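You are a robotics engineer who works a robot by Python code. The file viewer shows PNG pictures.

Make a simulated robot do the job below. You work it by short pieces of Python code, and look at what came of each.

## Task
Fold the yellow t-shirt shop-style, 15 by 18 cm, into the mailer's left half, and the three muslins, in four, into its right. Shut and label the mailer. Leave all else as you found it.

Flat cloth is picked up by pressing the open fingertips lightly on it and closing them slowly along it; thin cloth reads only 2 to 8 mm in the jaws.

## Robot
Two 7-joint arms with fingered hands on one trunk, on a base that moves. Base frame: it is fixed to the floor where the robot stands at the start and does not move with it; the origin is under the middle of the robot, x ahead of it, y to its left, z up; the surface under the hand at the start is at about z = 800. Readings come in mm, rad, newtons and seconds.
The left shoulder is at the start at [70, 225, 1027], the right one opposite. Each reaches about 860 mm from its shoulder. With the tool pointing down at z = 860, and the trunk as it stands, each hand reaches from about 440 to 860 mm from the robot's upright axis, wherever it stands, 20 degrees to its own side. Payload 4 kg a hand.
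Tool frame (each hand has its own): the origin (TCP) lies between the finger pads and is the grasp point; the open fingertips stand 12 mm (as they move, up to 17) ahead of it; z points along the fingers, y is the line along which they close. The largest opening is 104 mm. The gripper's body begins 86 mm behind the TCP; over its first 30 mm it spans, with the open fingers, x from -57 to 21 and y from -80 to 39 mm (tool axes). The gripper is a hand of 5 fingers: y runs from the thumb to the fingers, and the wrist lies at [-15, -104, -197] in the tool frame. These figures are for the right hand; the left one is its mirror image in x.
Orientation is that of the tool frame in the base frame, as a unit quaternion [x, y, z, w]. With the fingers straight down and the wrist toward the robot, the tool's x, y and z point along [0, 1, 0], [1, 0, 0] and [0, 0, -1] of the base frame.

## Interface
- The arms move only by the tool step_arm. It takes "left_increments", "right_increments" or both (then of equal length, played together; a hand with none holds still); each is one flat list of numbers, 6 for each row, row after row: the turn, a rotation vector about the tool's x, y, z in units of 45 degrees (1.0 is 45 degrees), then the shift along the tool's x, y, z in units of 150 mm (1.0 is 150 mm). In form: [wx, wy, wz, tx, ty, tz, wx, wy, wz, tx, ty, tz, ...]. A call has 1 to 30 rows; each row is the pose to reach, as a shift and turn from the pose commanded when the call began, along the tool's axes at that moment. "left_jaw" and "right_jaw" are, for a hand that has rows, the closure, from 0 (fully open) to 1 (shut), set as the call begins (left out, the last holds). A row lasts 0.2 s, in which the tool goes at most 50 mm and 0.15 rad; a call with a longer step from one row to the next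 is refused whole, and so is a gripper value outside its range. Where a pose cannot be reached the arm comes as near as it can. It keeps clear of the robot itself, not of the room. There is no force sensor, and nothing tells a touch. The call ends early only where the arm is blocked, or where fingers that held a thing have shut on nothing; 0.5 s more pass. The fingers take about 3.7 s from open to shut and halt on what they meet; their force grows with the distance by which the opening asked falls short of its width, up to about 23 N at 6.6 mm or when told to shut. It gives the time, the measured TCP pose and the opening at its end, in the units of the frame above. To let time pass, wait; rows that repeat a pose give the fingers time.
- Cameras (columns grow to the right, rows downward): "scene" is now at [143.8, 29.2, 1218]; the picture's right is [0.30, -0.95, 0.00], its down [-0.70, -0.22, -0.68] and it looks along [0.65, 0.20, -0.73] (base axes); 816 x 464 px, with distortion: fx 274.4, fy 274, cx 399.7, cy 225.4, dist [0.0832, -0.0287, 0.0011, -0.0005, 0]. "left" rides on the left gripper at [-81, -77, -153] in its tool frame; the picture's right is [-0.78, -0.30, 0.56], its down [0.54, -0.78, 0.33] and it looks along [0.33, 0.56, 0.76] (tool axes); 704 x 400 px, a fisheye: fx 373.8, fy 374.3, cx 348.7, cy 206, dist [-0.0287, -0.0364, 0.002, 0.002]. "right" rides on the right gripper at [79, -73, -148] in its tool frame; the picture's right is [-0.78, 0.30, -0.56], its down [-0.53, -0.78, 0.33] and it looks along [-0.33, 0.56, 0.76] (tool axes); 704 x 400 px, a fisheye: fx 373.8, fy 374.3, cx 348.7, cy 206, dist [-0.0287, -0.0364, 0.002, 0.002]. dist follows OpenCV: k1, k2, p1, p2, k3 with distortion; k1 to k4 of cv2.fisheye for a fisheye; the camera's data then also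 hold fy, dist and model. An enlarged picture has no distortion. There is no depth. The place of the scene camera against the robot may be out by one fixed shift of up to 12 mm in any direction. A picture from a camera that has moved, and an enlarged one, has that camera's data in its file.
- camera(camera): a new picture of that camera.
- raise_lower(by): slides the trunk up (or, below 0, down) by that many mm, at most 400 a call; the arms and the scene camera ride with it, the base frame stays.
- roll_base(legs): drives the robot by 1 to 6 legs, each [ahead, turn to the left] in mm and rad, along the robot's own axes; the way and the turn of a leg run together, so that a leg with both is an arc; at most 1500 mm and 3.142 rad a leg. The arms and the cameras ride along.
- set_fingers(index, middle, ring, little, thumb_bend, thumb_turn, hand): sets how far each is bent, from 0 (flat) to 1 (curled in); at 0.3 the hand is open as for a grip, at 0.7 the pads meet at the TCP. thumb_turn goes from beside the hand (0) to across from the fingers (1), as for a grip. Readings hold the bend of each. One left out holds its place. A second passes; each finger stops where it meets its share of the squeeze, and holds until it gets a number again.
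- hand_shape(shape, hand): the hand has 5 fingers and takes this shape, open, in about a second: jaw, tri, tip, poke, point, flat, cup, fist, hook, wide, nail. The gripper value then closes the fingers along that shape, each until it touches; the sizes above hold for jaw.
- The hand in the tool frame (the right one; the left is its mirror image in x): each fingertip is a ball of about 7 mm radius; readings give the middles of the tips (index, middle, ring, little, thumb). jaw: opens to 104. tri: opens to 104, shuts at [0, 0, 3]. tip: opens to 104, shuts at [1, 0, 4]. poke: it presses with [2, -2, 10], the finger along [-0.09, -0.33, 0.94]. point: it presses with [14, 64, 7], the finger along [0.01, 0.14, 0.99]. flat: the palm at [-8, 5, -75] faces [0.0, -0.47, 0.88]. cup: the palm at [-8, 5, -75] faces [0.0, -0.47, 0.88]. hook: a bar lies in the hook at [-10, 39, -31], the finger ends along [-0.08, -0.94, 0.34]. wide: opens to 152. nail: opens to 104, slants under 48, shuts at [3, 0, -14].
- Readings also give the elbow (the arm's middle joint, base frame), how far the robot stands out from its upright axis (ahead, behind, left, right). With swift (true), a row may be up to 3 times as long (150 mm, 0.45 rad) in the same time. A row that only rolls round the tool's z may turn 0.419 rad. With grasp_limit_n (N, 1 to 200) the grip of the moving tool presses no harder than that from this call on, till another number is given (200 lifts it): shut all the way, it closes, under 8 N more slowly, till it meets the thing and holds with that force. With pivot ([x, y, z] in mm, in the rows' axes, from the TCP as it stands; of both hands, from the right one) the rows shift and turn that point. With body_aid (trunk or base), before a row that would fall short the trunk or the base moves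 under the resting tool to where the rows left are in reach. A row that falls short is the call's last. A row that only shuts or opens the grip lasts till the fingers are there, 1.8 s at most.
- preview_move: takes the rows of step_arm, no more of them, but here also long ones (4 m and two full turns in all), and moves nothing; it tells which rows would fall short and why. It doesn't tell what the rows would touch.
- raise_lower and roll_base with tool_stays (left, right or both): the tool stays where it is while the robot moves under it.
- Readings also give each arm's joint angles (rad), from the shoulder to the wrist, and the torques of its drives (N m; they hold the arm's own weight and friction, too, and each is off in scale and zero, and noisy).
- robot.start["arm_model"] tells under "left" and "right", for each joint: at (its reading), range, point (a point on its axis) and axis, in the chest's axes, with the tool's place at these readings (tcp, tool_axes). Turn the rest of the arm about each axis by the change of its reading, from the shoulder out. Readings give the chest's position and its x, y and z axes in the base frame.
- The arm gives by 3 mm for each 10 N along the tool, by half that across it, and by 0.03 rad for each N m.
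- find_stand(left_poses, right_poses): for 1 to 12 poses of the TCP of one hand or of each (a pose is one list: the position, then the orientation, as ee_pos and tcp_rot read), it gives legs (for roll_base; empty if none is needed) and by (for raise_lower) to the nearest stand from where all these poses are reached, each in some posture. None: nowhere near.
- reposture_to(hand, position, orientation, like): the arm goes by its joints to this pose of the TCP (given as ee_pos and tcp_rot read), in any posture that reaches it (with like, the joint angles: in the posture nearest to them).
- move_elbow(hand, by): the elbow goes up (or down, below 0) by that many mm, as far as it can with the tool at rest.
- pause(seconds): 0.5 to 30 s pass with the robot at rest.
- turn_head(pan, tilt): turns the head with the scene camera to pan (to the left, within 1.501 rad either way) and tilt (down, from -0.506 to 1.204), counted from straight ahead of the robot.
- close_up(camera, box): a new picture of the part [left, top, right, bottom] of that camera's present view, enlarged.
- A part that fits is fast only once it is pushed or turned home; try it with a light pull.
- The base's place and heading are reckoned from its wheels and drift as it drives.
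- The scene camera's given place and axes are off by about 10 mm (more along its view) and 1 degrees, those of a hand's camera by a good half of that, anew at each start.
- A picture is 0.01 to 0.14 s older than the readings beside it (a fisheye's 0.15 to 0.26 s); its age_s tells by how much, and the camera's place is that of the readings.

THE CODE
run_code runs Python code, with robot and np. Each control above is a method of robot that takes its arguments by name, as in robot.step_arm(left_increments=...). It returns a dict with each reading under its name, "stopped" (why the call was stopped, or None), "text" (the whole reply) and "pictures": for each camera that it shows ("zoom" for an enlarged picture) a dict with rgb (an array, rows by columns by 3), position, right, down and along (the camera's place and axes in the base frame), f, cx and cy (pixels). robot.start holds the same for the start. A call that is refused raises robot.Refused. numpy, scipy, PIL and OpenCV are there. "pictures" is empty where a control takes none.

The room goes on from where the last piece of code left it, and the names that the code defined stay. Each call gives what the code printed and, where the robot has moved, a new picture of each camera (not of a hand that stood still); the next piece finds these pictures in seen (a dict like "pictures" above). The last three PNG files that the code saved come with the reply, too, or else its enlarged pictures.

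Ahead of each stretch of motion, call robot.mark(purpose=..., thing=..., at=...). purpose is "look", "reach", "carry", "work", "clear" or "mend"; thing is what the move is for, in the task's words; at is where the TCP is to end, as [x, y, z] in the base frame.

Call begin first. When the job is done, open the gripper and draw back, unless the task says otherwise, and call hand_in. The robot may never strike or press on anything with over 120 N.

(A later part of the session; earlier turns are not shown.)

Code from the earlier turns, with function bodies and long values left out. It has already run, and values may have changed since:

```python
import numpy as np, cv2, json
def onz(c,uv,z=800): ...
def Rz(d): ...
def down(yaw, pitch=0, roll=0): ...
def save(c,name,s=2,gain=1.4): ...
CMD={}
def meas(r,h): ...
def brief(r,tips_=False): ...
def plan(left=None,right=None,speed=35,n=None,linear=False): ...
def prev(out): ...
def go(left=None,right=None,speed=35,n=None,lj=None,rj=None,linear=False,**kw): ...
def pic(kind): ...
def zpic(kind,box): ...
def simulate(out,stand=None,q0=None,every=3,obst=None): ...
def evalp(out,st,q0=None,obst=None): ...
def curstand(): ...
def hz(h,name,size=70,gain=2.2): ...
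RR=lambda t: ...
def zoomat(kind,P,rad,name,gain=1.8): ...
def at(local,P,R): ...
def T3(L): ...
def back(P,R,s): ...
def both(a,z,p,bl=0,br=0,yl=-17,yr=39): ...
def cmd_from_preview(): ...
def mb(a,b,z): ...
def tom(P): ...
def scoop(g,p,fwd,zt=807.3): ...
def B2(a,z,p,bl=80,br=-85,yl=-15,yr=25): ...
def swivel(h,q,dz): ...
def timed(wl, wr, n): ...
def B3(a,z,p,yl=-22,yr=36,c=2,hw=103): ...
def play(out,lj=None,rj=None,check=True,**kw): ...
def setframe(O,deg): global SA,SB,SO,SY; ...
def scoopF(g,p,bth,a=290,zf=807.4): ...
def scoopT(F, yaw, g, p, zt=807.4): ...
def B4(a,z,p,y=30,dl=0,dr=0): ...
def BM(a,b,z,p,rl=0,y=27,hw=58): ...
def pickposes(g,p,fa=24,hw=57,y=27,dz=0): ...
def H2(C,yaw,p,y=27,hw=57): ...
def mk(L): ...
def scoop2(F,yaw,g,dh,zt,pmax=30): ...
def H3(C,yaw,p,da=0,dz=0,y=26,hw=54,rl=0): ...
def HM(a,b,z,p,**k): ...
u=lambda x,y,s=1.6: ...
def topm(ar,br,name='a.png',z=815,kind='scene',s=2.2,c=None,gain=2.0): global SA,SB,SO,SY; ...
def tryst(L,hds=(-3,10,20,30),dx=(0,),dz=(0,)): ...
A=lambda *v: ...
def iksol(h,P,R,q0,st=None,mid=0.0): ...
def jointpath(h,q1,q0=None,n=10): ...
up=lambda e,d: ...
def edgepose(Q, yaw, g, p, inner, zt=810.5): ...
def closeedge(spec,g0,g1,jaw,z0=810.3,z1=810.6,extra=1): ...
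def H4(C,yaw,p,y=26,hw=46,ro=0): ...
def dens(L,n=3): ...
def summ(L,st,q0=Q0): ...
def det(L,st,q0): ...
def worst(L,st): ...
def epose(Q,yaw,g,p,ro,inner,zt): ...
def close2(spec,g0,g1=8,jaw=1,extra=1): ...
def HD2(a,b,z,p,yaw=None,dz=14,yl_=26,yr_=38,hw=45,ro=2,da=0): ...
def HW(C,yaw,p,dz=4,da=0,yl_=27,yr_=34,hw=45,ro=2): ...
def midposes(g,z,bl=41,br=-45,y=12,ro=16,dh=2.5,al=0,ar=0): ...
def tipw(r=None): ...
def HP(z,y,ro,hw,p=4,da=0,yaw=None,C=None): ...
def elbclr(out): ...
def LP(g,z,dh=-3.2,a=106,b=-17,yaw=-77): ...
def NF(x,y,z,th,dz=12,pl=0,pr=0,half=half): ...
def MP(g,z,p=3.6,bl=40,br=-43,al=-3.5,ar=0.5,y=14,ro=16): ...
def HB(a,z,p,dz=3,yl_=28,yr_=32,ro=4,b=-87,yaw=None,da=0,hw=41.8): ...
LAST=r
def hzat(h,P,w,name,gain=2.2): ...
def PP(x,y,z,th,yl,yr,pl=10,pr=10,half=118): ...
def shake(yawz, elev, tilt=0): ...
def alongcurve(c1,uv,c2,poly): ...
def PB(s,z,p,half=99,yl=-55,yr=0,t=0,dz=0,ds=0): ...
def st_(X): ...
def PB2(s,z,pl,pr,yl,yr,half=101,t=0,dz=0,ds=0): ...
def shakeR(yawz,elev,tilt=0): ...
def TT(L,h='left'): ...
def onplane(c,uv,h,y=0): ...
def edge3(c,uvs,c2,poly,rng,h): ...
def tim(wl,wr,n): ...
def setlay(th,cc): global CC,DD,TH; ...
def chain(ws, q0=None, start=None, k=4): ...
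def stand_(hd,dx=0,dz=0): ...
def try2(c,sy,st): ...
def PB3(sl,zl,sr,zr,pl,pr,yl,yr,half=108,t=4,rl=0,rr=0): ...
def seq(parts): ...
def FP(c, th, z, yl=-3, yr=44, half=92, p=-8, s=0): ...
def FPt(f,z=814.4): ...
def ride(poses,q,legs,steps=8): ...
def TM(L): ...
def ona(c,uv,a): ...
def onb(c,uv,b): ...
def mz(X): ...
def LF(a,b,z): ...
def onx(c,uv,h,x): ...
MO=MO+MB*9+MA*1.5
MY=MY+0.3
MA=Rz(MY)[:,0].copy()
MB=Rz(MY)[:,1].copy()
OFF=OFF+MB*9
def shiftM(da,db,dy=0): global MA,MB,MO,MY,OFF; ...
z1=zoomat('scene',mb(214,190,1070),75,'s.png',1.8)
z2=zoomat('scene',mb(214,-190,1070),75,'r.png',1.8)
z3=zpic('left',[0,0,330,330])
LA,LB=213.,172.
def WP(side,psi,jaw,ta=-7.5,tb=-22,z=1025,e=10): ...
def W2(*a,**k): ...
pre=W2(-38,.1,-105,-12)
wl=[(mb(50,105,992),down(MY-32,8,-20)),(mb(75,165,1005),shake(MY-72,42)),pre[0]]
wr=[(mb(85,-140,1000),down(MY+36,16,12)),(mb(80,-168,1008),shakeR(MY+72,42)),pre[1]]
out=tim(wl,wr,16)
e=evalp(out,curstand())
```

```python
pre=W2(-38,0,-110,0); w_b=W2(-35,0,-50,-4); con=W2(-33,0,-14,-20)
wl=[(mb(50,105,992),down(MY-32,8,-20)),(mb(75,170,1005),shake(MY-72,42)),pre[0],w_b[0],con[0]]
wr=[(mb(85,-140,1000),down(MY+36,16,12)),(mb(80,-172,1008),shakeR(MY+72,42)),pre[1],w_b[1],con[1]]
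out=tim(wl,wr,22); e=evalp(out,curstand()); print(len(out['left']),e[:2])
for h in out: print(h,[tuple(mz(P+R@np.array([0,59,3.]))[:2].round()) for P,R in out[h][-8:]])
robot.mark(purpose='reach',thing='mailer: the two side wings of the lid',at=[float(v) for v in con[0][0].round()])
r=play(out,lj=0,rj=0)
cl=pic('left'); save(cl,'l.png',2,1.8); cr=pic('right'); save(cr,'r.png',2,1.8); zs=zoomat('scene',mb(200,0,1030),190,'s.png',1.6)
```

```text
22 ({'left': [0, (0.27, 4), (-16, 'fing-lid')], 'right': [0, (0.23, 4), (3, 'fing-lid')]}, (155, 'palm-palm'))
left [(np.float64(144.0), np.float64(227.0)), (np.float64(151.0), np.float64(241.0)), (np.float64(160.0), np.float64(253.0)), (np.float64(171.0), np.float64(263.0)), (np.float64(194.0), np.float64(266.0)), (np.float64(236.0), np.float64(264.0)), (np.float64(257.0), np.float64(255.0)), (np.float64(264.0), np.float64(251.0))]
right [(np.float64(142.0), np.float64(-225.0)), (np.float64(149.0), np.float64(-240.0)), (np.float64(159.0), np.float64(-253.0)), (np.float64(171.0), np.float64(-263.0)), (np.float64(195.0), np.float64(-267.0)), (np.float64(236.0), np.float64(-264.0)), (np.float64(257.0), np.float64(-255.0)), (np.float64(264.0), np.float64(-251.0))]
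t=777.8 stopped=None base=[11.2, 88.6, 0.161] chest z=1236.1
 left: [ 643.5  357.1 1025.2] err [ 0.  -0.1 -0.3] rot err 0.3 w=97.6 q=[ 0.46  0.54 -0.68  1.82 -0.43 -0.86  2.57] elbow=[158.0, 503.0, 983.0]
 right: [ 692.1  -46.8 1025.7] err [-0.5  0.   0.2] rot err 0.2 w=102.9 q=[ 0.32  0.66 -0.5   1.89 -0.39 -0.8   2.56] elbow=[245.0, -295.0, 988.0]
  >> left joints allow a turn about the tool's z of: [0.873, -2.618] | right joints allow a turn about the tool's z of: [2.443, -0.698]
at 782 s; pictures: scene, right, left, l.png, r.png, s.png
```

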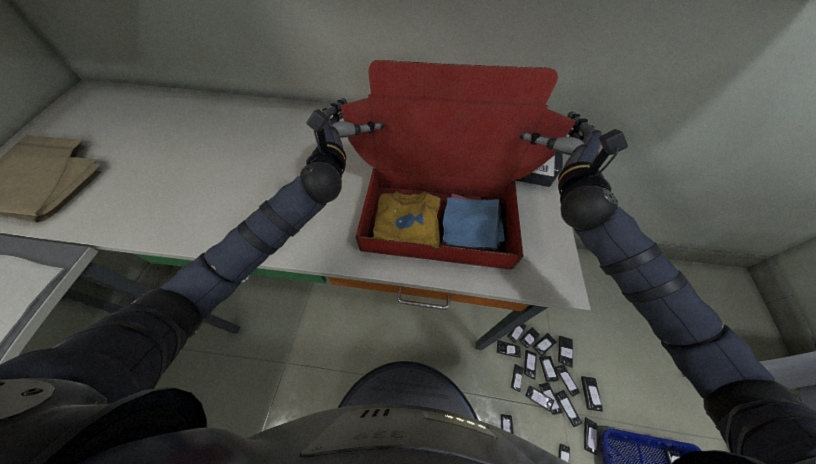

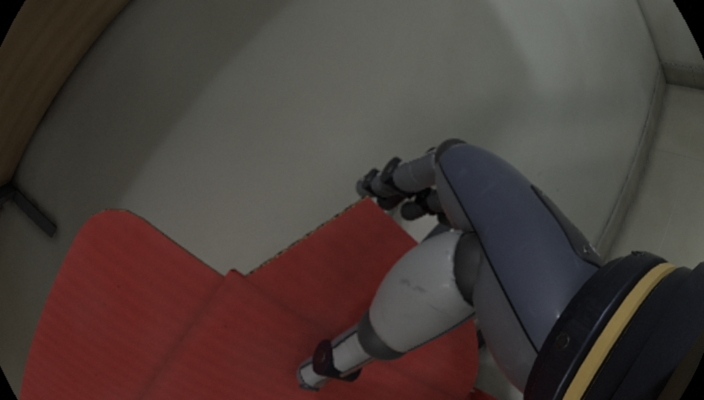

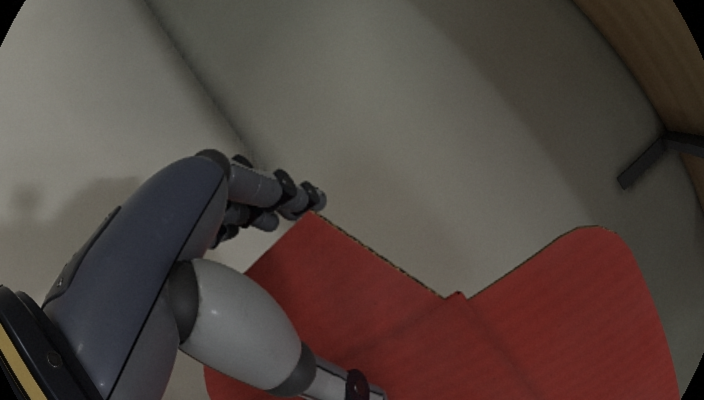

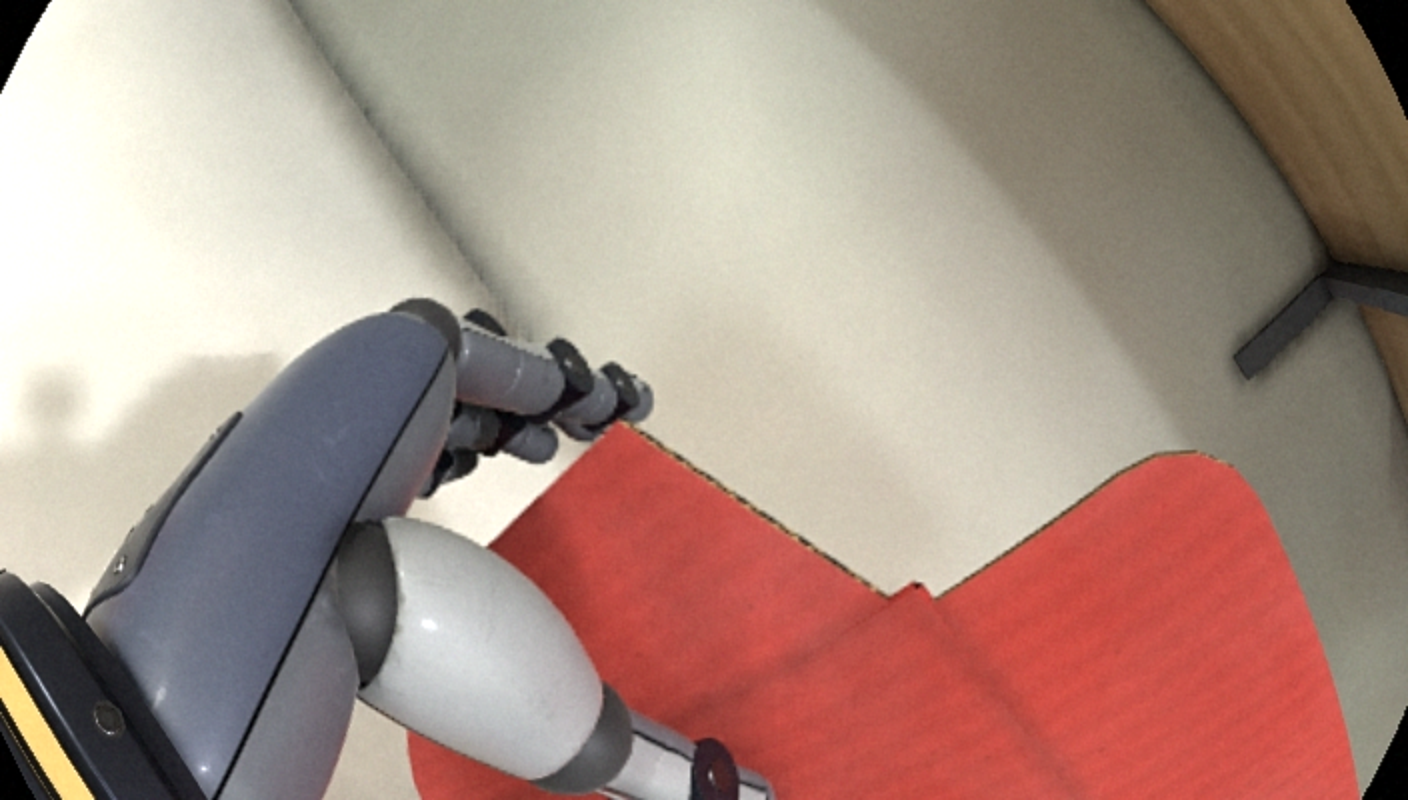

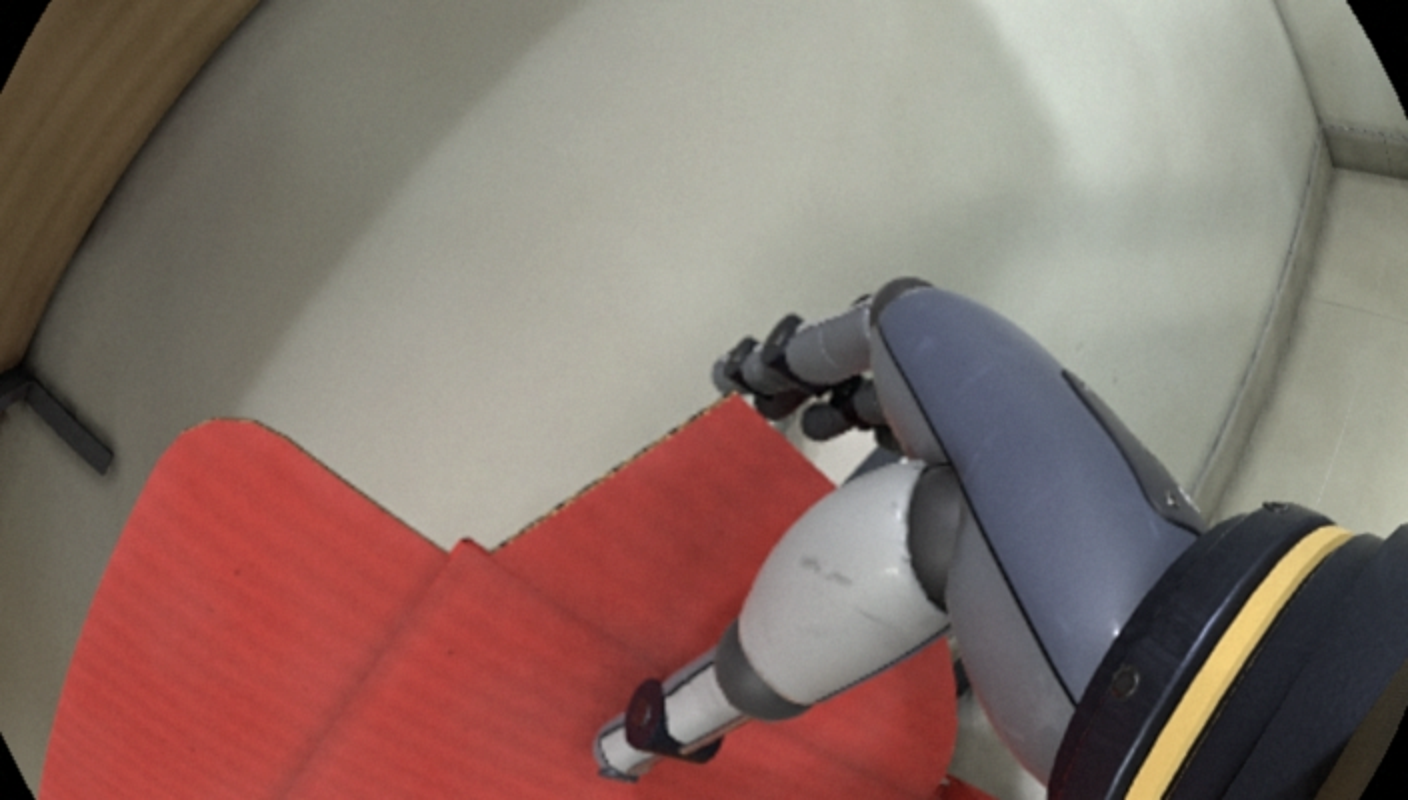

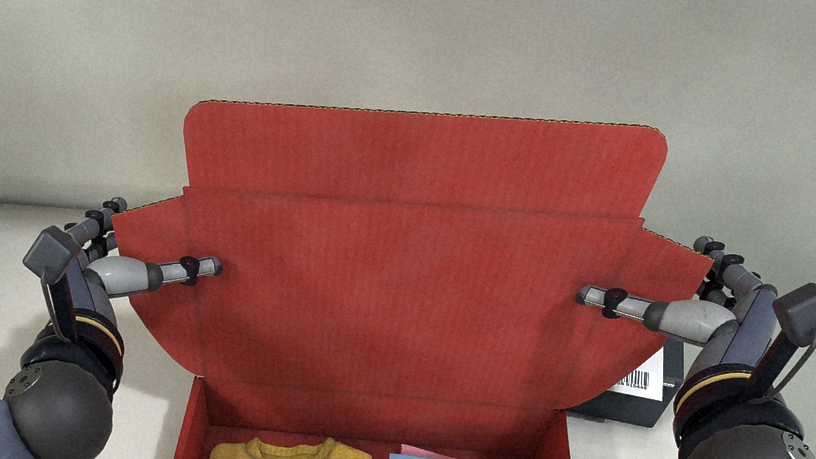

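```python
import inspect
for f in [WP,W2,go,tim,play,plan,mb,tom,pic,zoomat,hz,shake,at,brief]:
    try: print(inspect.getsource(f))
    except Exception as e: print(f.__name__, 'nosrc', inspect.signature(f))
print(LAST['text'][:1500])
```

```text
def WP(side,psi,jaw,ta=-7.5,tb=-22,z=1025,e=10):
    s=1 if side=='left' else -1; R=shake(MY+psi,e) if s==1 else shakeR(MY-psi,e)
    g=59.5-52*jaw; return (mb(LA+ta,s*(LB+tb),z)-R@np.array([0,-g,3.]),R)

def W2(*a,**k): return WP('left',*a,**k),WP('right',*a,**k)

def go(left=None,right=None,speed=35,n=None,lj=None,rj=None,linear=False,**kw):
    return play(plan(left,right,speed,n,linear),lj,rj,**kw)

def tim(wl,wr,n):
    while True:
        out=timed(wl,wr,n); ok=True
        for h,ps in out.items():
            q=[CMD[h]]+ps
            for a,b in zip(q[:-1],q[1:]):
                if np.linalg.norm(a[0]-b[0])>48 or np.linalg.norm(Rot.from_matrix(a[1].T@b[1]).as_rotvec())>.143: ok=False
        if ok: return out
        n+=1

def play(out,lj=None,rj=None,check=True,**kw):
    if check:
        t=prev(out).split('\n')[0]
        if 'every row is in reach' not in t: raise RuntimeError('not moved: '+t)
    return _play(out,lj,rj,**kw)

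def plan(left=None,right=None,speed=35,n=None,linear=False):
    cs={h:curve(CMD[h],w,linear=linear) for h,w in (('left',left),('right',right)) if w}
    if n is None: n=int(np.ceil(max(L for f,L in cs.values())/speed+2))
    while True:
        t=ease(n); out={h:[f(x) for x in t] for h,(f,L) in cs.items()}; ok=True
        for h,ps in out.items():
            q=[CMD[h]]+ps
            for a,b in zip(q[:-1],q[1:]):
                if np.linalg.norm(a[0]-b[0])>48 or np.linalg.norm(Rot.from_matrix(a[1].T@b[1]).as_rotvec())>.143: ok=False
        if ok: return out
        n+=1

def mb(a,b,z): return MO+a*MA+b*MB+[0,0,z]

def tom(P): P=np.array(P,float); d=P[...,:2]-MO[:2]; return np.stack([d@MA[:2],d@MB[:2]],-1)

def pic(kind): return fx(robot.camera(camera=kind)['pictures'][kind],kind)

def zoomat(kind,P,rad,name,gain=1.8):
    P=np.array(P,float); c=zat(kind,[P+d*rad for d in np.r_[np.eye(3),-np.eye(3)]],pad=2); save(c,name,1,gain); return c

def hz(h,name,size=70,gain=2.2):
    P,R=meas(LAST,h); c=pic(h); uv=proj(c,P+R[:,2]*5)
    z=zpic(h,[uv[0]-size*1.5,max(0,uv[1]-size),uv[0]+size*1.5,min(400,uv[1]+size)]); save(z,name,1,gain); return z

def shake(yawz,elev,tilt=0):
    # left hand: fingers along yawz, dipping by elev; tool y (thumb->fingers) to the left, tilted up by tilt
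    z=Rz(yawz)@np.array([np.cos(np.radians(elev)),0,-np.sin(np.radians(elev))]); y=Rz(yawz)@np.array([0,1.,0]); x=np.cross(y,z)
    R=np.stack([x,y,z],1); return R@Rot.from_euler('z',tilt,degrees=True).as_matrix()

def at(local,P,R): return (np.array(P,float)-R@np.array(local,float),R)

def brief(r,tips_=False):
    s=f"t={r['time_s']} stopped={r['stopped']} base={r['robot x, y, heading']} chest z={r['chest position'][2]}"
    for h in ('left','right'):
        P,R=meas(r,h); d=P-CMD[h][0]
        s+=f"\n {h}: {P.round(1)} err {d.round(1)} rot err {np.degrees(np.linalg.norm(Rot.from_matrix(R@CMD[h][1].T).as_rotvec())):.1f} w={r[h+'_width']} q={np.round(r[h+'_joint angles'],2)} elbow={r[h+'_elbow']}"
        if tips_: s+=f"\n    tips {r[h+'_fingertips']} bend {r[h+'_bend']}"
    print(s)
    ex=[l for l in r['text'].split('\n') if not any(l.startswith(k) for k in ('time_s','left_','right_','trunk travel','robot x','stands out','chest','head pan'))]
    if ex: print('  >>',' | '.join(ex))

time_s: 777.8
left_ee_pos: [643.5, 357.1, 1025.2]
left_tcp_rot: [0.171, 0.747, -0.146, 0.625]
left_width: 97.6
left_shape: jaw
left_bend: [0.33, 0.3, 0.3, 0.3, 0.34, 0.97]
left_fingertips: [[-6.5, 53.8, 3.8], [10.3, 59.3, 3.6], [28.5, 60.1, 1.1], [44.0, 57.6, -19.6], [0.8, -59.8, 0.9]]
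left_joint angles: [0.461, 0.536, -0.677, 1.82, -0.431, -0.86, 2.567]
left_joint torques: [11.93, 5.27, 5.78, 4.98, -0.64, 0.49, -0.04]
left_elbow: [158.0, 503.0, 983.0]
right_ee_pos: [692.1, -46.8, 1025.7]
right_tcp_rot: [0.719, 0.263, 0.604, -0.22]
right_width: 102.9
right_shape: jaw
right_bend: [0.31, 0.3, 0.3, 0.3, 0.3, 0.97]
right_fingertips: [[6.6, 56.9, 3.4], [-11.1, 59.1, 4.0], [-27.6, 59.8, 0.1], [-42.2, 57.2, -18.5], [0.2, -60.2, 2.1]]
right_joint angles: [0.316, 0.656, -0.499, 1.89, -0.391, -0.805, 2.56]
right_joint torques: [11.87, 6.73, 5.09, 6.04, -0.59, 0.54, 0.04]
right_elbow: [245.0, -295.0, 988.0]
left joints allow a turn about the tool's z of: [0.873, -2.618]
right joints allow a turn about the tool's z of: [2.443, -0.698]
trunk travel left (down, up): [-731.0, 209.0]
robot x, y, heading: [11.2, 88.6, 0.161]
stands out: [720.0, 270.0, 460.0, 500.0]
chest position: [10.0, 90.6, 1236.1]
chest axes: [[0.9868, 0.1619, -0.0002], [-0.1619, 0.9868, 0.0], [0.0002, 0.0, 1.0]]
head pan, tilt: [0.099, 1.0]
at 782 s; pictures: none, as the robot has not moved
```

```python
for k in ('scene','left','right'):
    c=pic(k); save(c,'now_'+k,2 if k=='scene' else 1.6,1.4)
```

```text
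Traceback (most recent call last):
  File "code367", line 2, in <module>
    c=pic(k); save(c,'now_'+k,2 if k=='scene' else 1.6,1.4)
              ~~~~^^^^^^^^^^^^^^^^^^^^^^^^^^^^^^^^^^^^^^^^^
  File "code11", line 7, in save
    I=Image.fromarray(np.clip(c['rgb']*float(gain),0,255).astype(np.uint8)); I.resize((int(I.width*s),int(I.height*s)),Image.BICUBIC).save(name)
                                                                             ~~~~~~~~~~~~~~~~~~~~~~~~~~~~~~~~~~~~~~~~~~~~~~~~~~~~~~~~~~~~~^^^^^^
ValueError: unknown file extension:
at 784 s; pictures: none, as the robot has not moved
```

```python
for k in ('scene','left','right'):
    c=pic(k); save(c,'now_'+k+'.png',2 if k=='scene' else 1.6,1.4)
```

```text
at 789 s; pictures: now_scene.png, now_left.png, now_right.png
```

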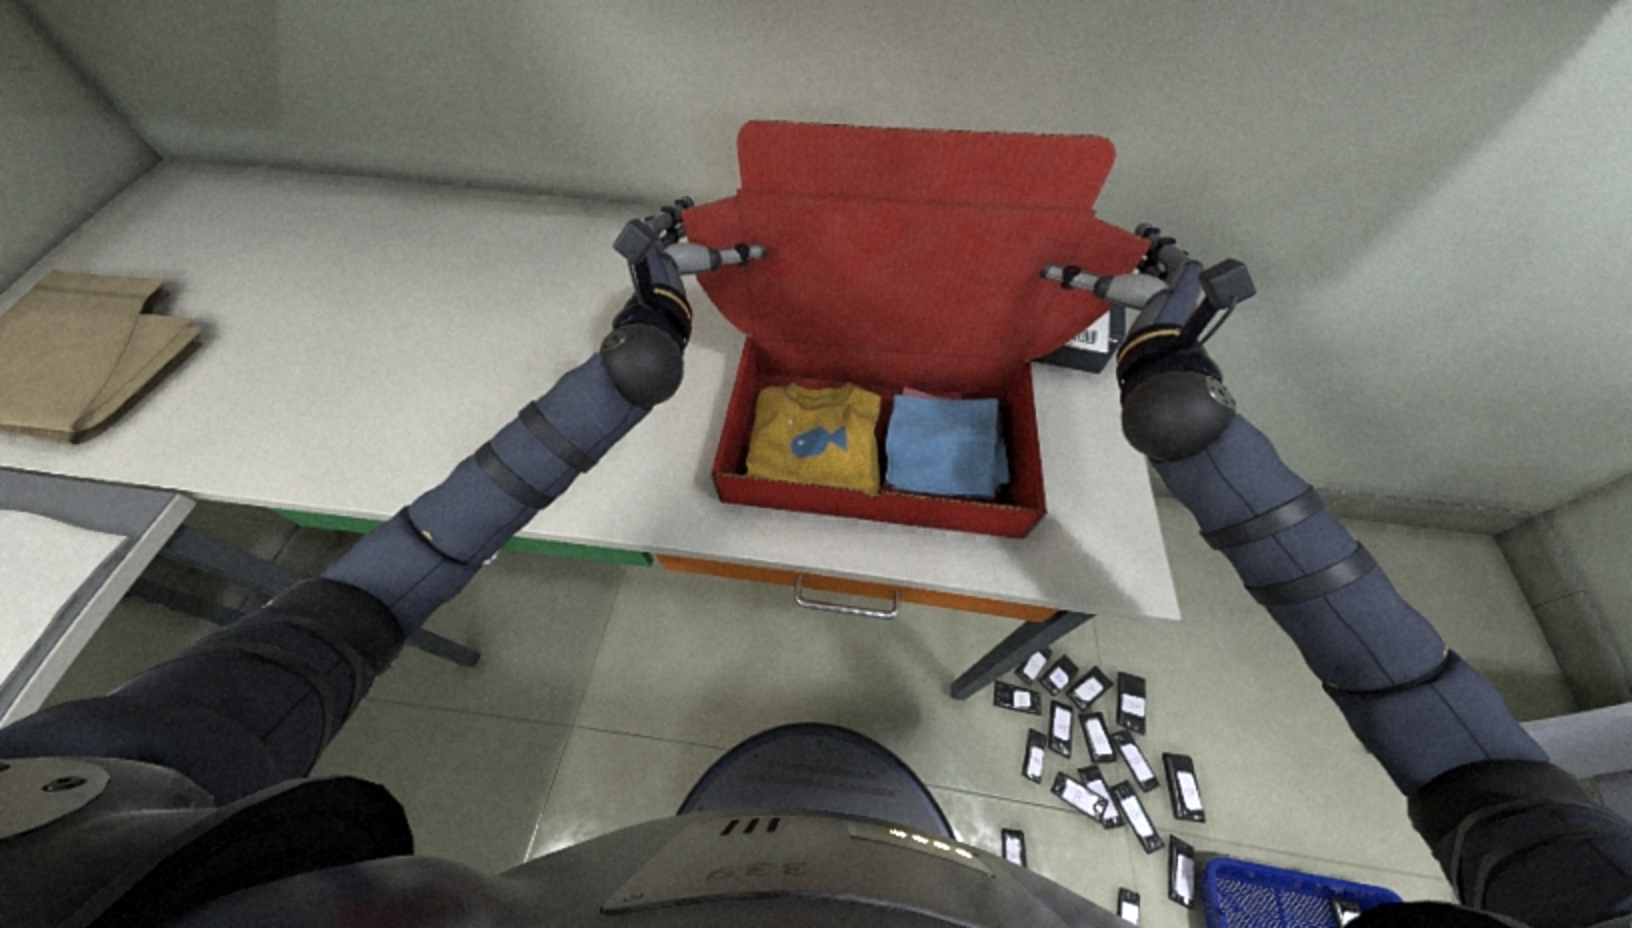

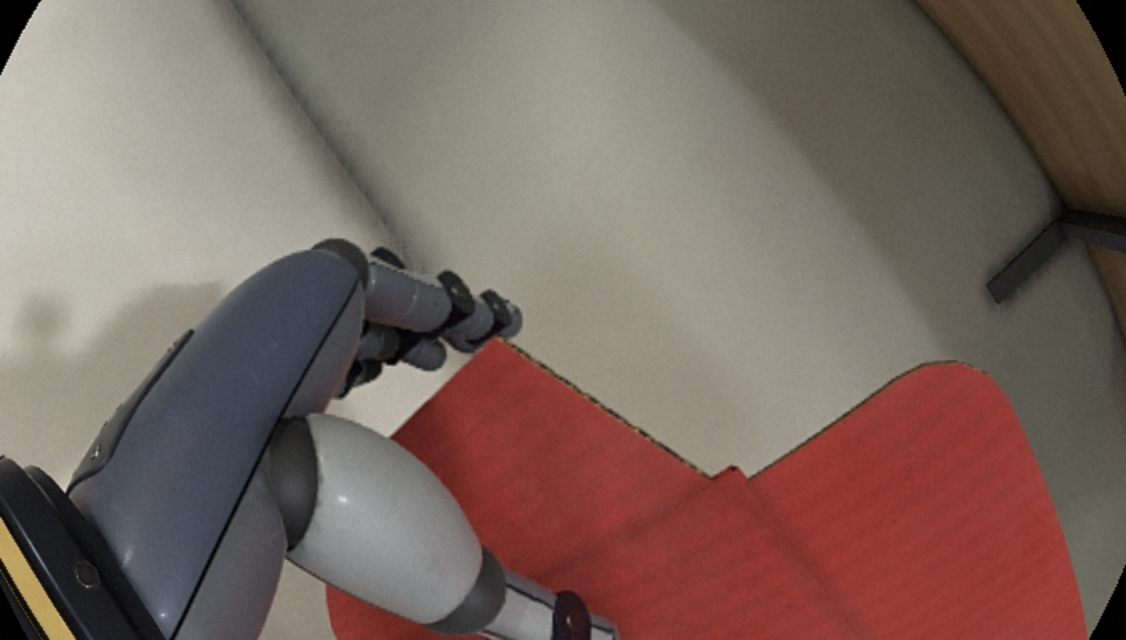

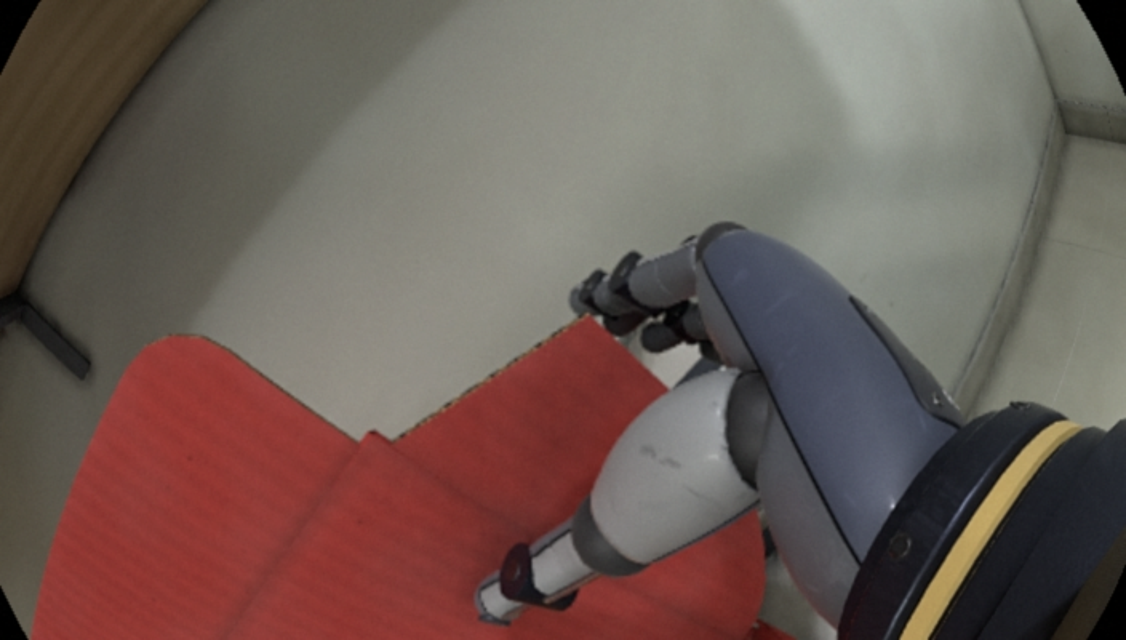

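```python
def fing(jaw):
    u=(jaw-.2)/.56
    A_=np.array([[30,-78],[43,-40],[47,-14],[48,3.5]]); B_=np.array([[30,-78],[32,-37],[25,-13],[19.5,3.5]])
    return A_+(B_-A_)*u
def wingang(psi,jaw,ta=-7.5,tb=-22,z=1025,e=10):
    P,R=WP('left',psi,jaw,ta,tb,z,e); F=fing(jaw)
    pts=np.concatenate([np.linspace(F[i],F[i+1],12) for i in range(3)])
    W=np.array([P+R@np.array([0,y,zz]) for y,zz in pts]); ab=tom(W)-[LA+1.5,LB]
    best=0
    for ang in np.arange(0,150,1.):
        d=np.array([-np.sin(np.radians(ang)),np.cos(np.radians(ang))]); seg=np.linspace(0,65,30)[:,None]*d
        if np.linalg.norm(seg[:,None]-ab[None],axis=2).min()<9.5: best=ang
    return best,ab[-1].round(),ab[-13].round()
for t in np.linspace(0,1,9):
    print(round(t,2),wingang(-33+25*t,.76*t))
for ps in (-8,0,5):
  for j in (.7,.8,.9): print(ps,j,wingang(ps,j))
```

```text
0.0 (0, array([56., 76.]), array([39., 83.]))
0.12 (0, array([45., 71.]), array([29., 78.]))
0.25 (0, array([36., 65.]), array([20., 72.]))
0.38 (np.float64(11.0), array([27., 59.]), array([11., 66.]))
0.5 (np.float64(26.0), array([19., 51.]), array([ 4., 58.]))
0.62 (np.float64(37.0), array([12., 44.]), array([-3., 51.]))
0.75 (np.float64(47.0), array([ 6., 35.]), array([-9., 42.]))
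0.88 (np.float64(56.0), array([ 1., 26.]), array([-14.,  34.]))
1.0 (np.float64(65.0), array([-3., 17.]), array([-18.,  25.]))
-8 0.7 (np.float64(61.0), array([-2., 23.]), array([-18.,  30.]))
-8 0.8 (np.float64(67.0), array([-4., 13.]), array([-19.,  21.]))
-8 0.9 (np.float64(149.0), array([-5.,  3.]), array([-20.,  12.]))
0 0.7 (np.float64(68.0), array([-9., 24.]), array([-25.,  28.]))
0 0.8 (np.float64(74.0), array([-9., 13.]), array([-25.,  19.]))
0 0.9 (np.float64(149.0), array([-9.,  3.]), array([-25.,  10.]))
5 0.7 (np.float64(72.0), array([-12.,  24.]), array([-29.,  27.]))
5 0.8 (np.float64(78.0), array([-12.,  13.]), array([-28.,  18.]))
5 0.9 (np.float64(132.0), array([-11.,   3.]), array([-27.,   9.]))
at 789 s; pictures: none, as the robot has not moved
```

```python
n=14; out={'left':[],'right':[]}
for i in range(1,n+1):
    t=i/n; s=t*t*(3-2*t)
    j=min(.72,.054*i); ta=-14+6.5*min(1,i/4)
    l,r_=W2(-33+23*s,j,ta,-20-2*min(1,i/4)); out['left'].append(l); out['right'].append(r_)
print(prev(out)[:200]); print(evalp(out,curstand())[:2])
robot.mark(purpose='work',thing='mailer lid wings',at=list(out['left'][-1][0]))
play(out,lj=.72,rj=.72,tips_=True,grasp_limit_n=12)
```

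```text
every row is in reach
left fingertips at the last pose, as now bent (base frame): [[633.0, 377.0, 1031.0], [630.0, 382.0, 1014.0], [624.0, 384.0, 998.0], [602.0, 382.0, 986.0], [623.0, 264.0, 1025.0]]
({'left': [0, (0.32, 2), (-14, 'fing-lid')], 'right': [0, (0.35, 2), (-14, 'fing-lid')]}, (97, 'wrist-wrist'))
t=794.4 stopped=stopped in row 10 (left hand): the held thing left the tool; the commanded pose is now the measured one base=[11.2, 88.6, 0.161] chest z=1236.2
 left: [ 627.2  336.4 1025.7] err [ 2.3 12.9  0.2] rot err 5.1 w=30.4 q=[ 0.43  0.29 -0.7   1.82 -0.75 -1.24  2.59] elbow=[174.0, 429.0, 952.0]
    tips [[-5.7, 22.0, 3.8], [10.8, 21.9, 4.3], [28.1, 21.8, 1.1], [43.2, 26.2, -11.9], [-0.4, -21.8, 3.4]] bend [0.58, 0.59, 0.58, 0.58, 0.58, 1.0]
 right: [ 672.   -31.2 1026.1] err [  5.5 -12.7   0.6] rot err 5.2 w=29.7 q=[ 0.3   0.39 -0.53  1.92 -0.73 -1.18  2.55] elbow=[241.0, -216.0, 946.0]
    tips [[5.9, 21.2, 4.0], [-10.5, 21.6, 3.2], [-28.3, 22.2, 0.0], [-42.6, 25.9, -11.5], [0.1, -23.4, 3.0]] bend [0.58, 0.59, 0.59, 0.58, 0.58, 1.0]
  >> left joints allow a turn about the tool's z of: [4.189, -1.745] | right joints allow a turn about the tool's z of: [2.094, -3.84] | stopped in row 10 (left hand): the held thing left the tool; the commanded pose is now the measured one
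Traceback (most recent call last):
  File "code370", line 8, in <module>
    play(out,lj=.72,rj=.72,tips_=True,grasp_limit_n=12)
    ~~~~^^^^^^^^^^^^^^^^^^^^^^^^^^^^^^^^^^^^^^^^^^^^^^^
  File "code81", line 6, in play
    return _play(out,lj,rj,**kw)
  File "code50", line 12, in play
    brief(r,True); sync(r,list(out)); raise RuntimeError('move ended early')
                                      ^^^^^^^^^^^^^^^^^^^^^^^^^^^^^^^^^^^^^^
RuntimeError: move ended early
at 794 s; pictures: scene, right, left
```

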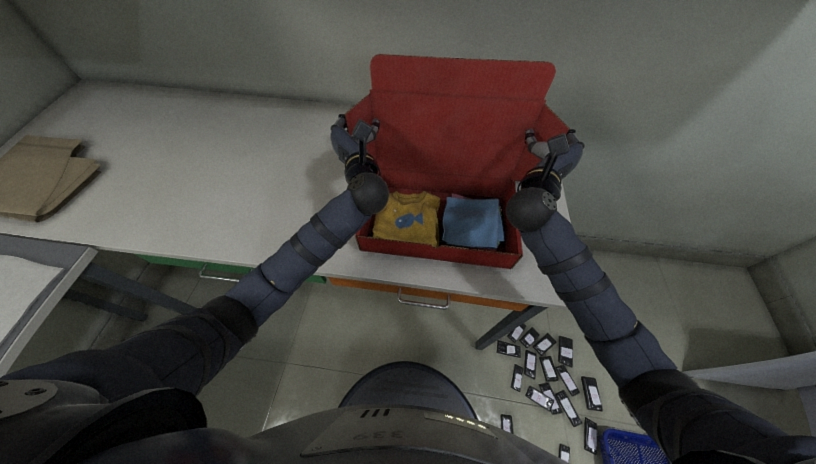

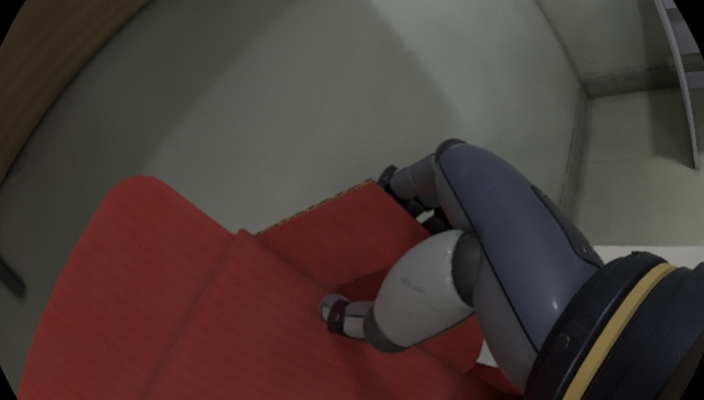

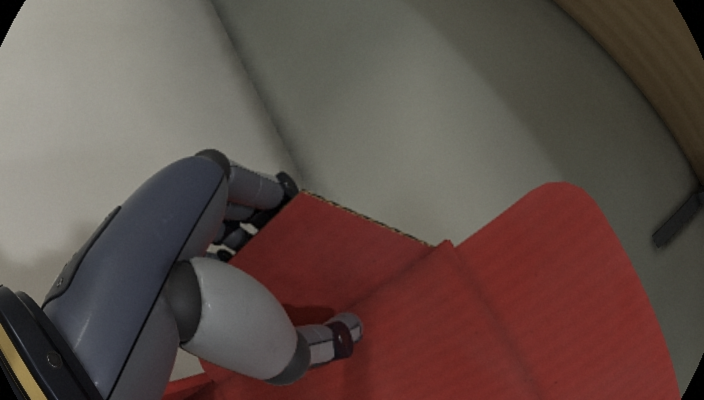

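```python
cs=pic('scene'); cl=pic('left'); cr=pic('right')
z=zoomat('scene',mb(213,0,1000),270,'a.png',1.6)
def tipsM(h):
    P,R=meas(LAST,h); T=np.array([P+R@np.array(t) for t in LAST[h+'_fingertips']]); return np.c_[tom(T),T[:,2]].round(1)
for h in ('left','right'): 
    P,R=meas(LAST,h); print(h,tipsM(h), 'psi',np.degrees(np.arctan2(R[1,2],R[0,2]))-MY)
save(cl,'b.png',2,1.4); save(cr,'c.png',2,1.4)
```

```text
left [[ 220.6  204.8 1030.7]
 [ 218.2  205.4 1014.4]
 [ 212.2  206.9  997.9]
 [ 198.5  215.2  985.3]
 [ 207.9  162.9 1025.5]] psi -15.062692286170787
right [[ 220.7 -204.6 1031.4]
 [ 217.3 -206.1 1015.4]
 [ 211.5 -208.5  998.4]
 [ 199.2 -215.8  986.4]
 [ 207.1 -162.2 1025.5]] psi 15.111499776827959
at 794 s; pictures: a.png, b.png, c.png
```

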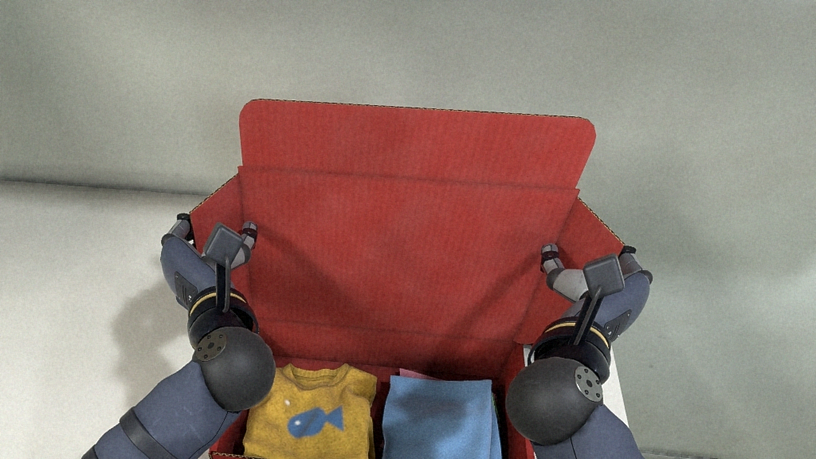

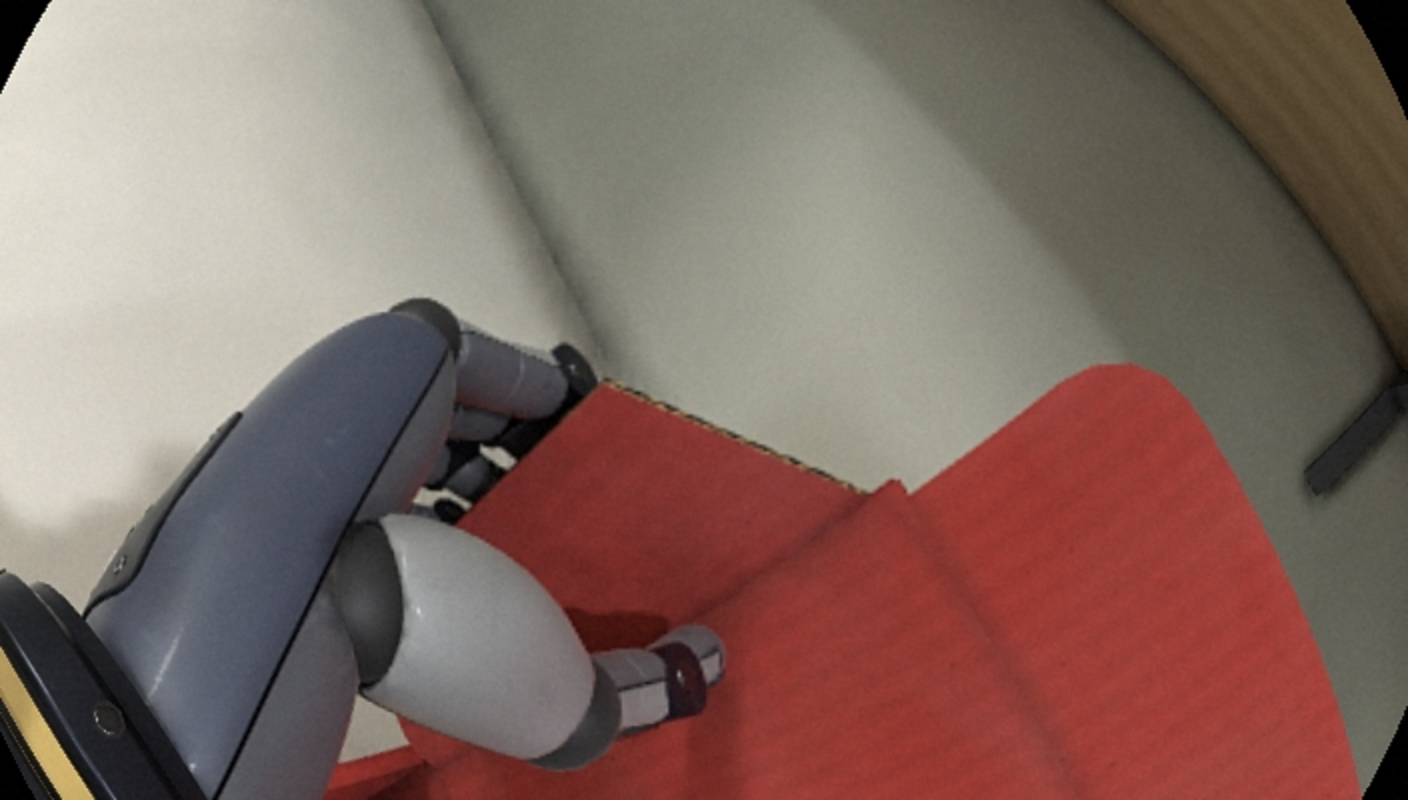

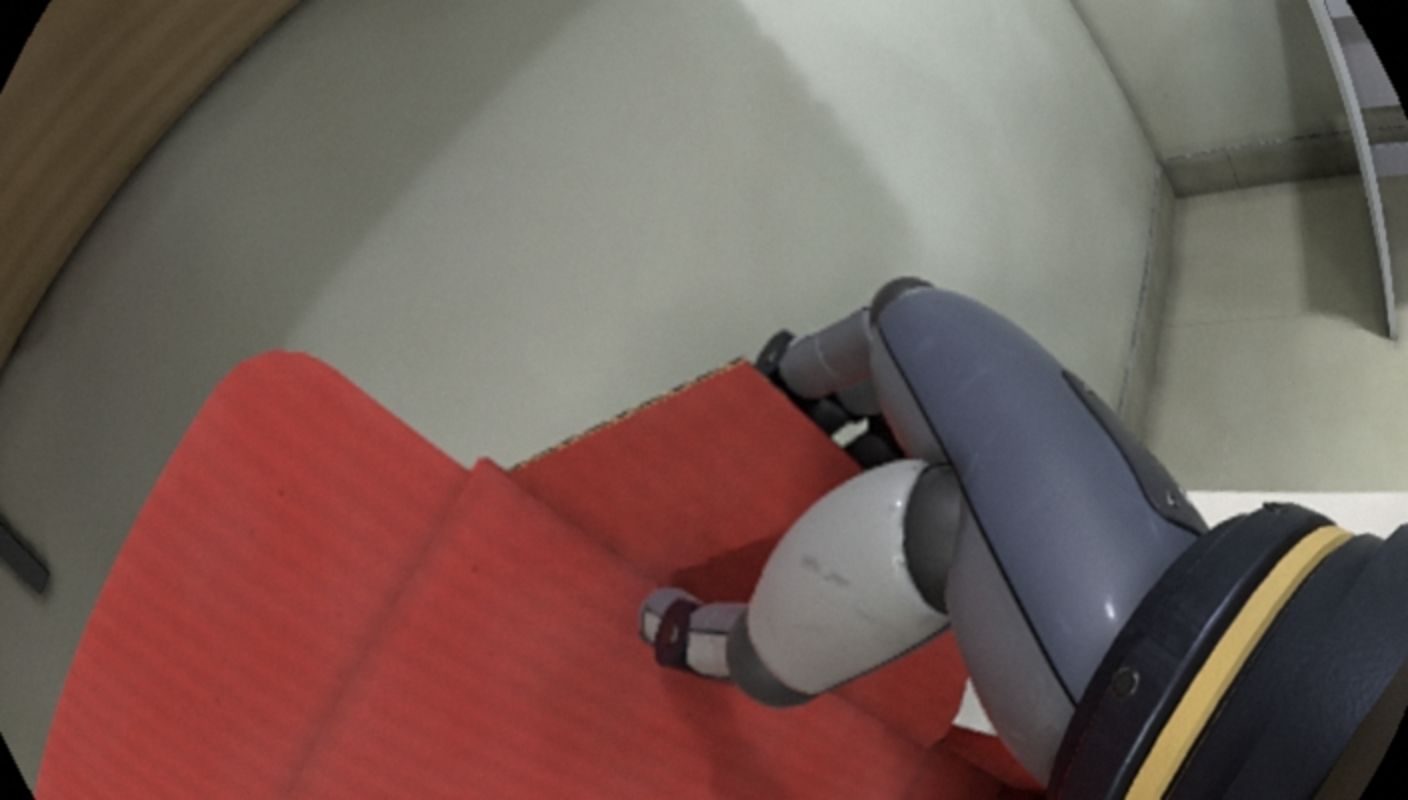

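```python
o=TM([('Ltip',[(cl,(605/2,381/2)),(z,(189,212))]),('Rtip',[(cr,(745/2,360/2)),(z,(624,246))]),('Lcr',[(cl,(870/2,491/2)),(z,(238,174))]),('Rcr',[(cr,(507/2,471/2)),(z,(577,196))])])
for a_,b_ in (('Ltip','Lcr'),('Rtip','Rcr')):
    d=tom(o[a_])-tom(o[b_]); print(np.degrees(np.arctan2(-d[0],abs(d[1]))),np.linalg.norm(d))
print(tom(onz(cl,(605/2,381/2),1054)),tom(onz(cr,(745/2,360/2),1054)))
```

```text
Ltip mb [185.4 220.6] z 1055.5 xy [598. 369.] [1. 1.]
Rtip mb [ 180.7 -218.5] z 1058.7 xy [647. -68.] [0.7 0.7]
Lcr mb [229.6 174.9] z 1075.2 xy [648. 329.] [0.6 0.6]
Rcr mb [ 236.6 -176.1] z 1072.6 xy [697. -19.] [0.9 0.9]
44.05199337971619 63.56148857262485
52.78811444662481 70.14926205410606
[[185.891 221.47 ]] [[ 188.256 -223.629]]
at 794 s; pictures: none, as the robot has not moved
```

```python
def FT(side,a,b,psi=-15,z=1031,e=10,y=22):
    s=1 if side=='left' else -1; R=shake(MY+psi,e) if s==1 else shakeR(MY-psi,e)
    return (mb(a,s*b,z)-R@np.array([-6*s,y,3.8]),R)
def F2(*a,**k): return FT('left',*a,**k),FT('right',*a,**k)
print(F2(220.6,204.8)[0][0]-CMD['left'][0],F2(220.6,204.8)[1][0]-CMD['right'][0])
out=seq([([F2(209,191.4),F2(198,182.5,-14),F2(190.5,171,-13)],10)])
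print(evalp(out,curstand())[:2])
play(out,tips_=True)
cs=pic('scene'); cl=pic('left'); cr=pic('right')
z=zoomat('scene',mb(213,0,1000),270,'a.png',1.6);save(cl,'b.png',2,1.4); save(cr,'c.png',2,1.4)
```

```text
[ 0.015 -0.01   0.051] [-0.163  0.718 -0.349]
({'left': [0, (0.43, 2), (3, 'fing-lid')], 'right': [0, (0.49, 7), (-11, 'fing-lid')]}, (76, 'wrist-wrist'))
t=796.9 stopped=None base=[11.2, 88.6, 0.161] chest z=1236.2
 left: [ 601.9  301.2 1026. ] err [-0.3  2.3  0.2] rot err 0.5 w=30.1 q=[ 0.38  0.21 -0.75  1.86 -0.87 -1.34  2.58] elbow=[167.0, 399.0, 940.0]
    tips [[-5.8, 24.4, 4.4], [10.8, 23.9, 3.5], [25.7, 21.3, 0.3], [42.8, 24.6, -11.9], [-0.4, -21.8, 3.4]] bend [0.57, 0.57, 0.6, 0.59, 0.58, 1.0]
 right: [ 639.3   -2.  1025.3] err [ 0.8 -1.9 -0.5] rot err 0.5 w=32.2 q=[ 0.27  0.3  -0.59  1.96 -0.85 -1.3   2.54] elbow=[229.0, -188.0, 934.0]
    tips [[6.2, 23.5, 4.3], [-11.4, 23.0, 3.4], [-27.0, 20.6, -1.0], [-42.0, 23.4, -11.9], [0.1, -23.4, 3.0]] bend [0.57, 0.58, 0.6, 0.59, 0.58, 1.0]
  >> left joints allow a turn about the tool's z of: [6.283, -1.047] | right joints allow a turn about the tool's z of: [1.396, -6.283]
at 798 s; pictures: scene, right, left, a.png, b.png, c.png
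```

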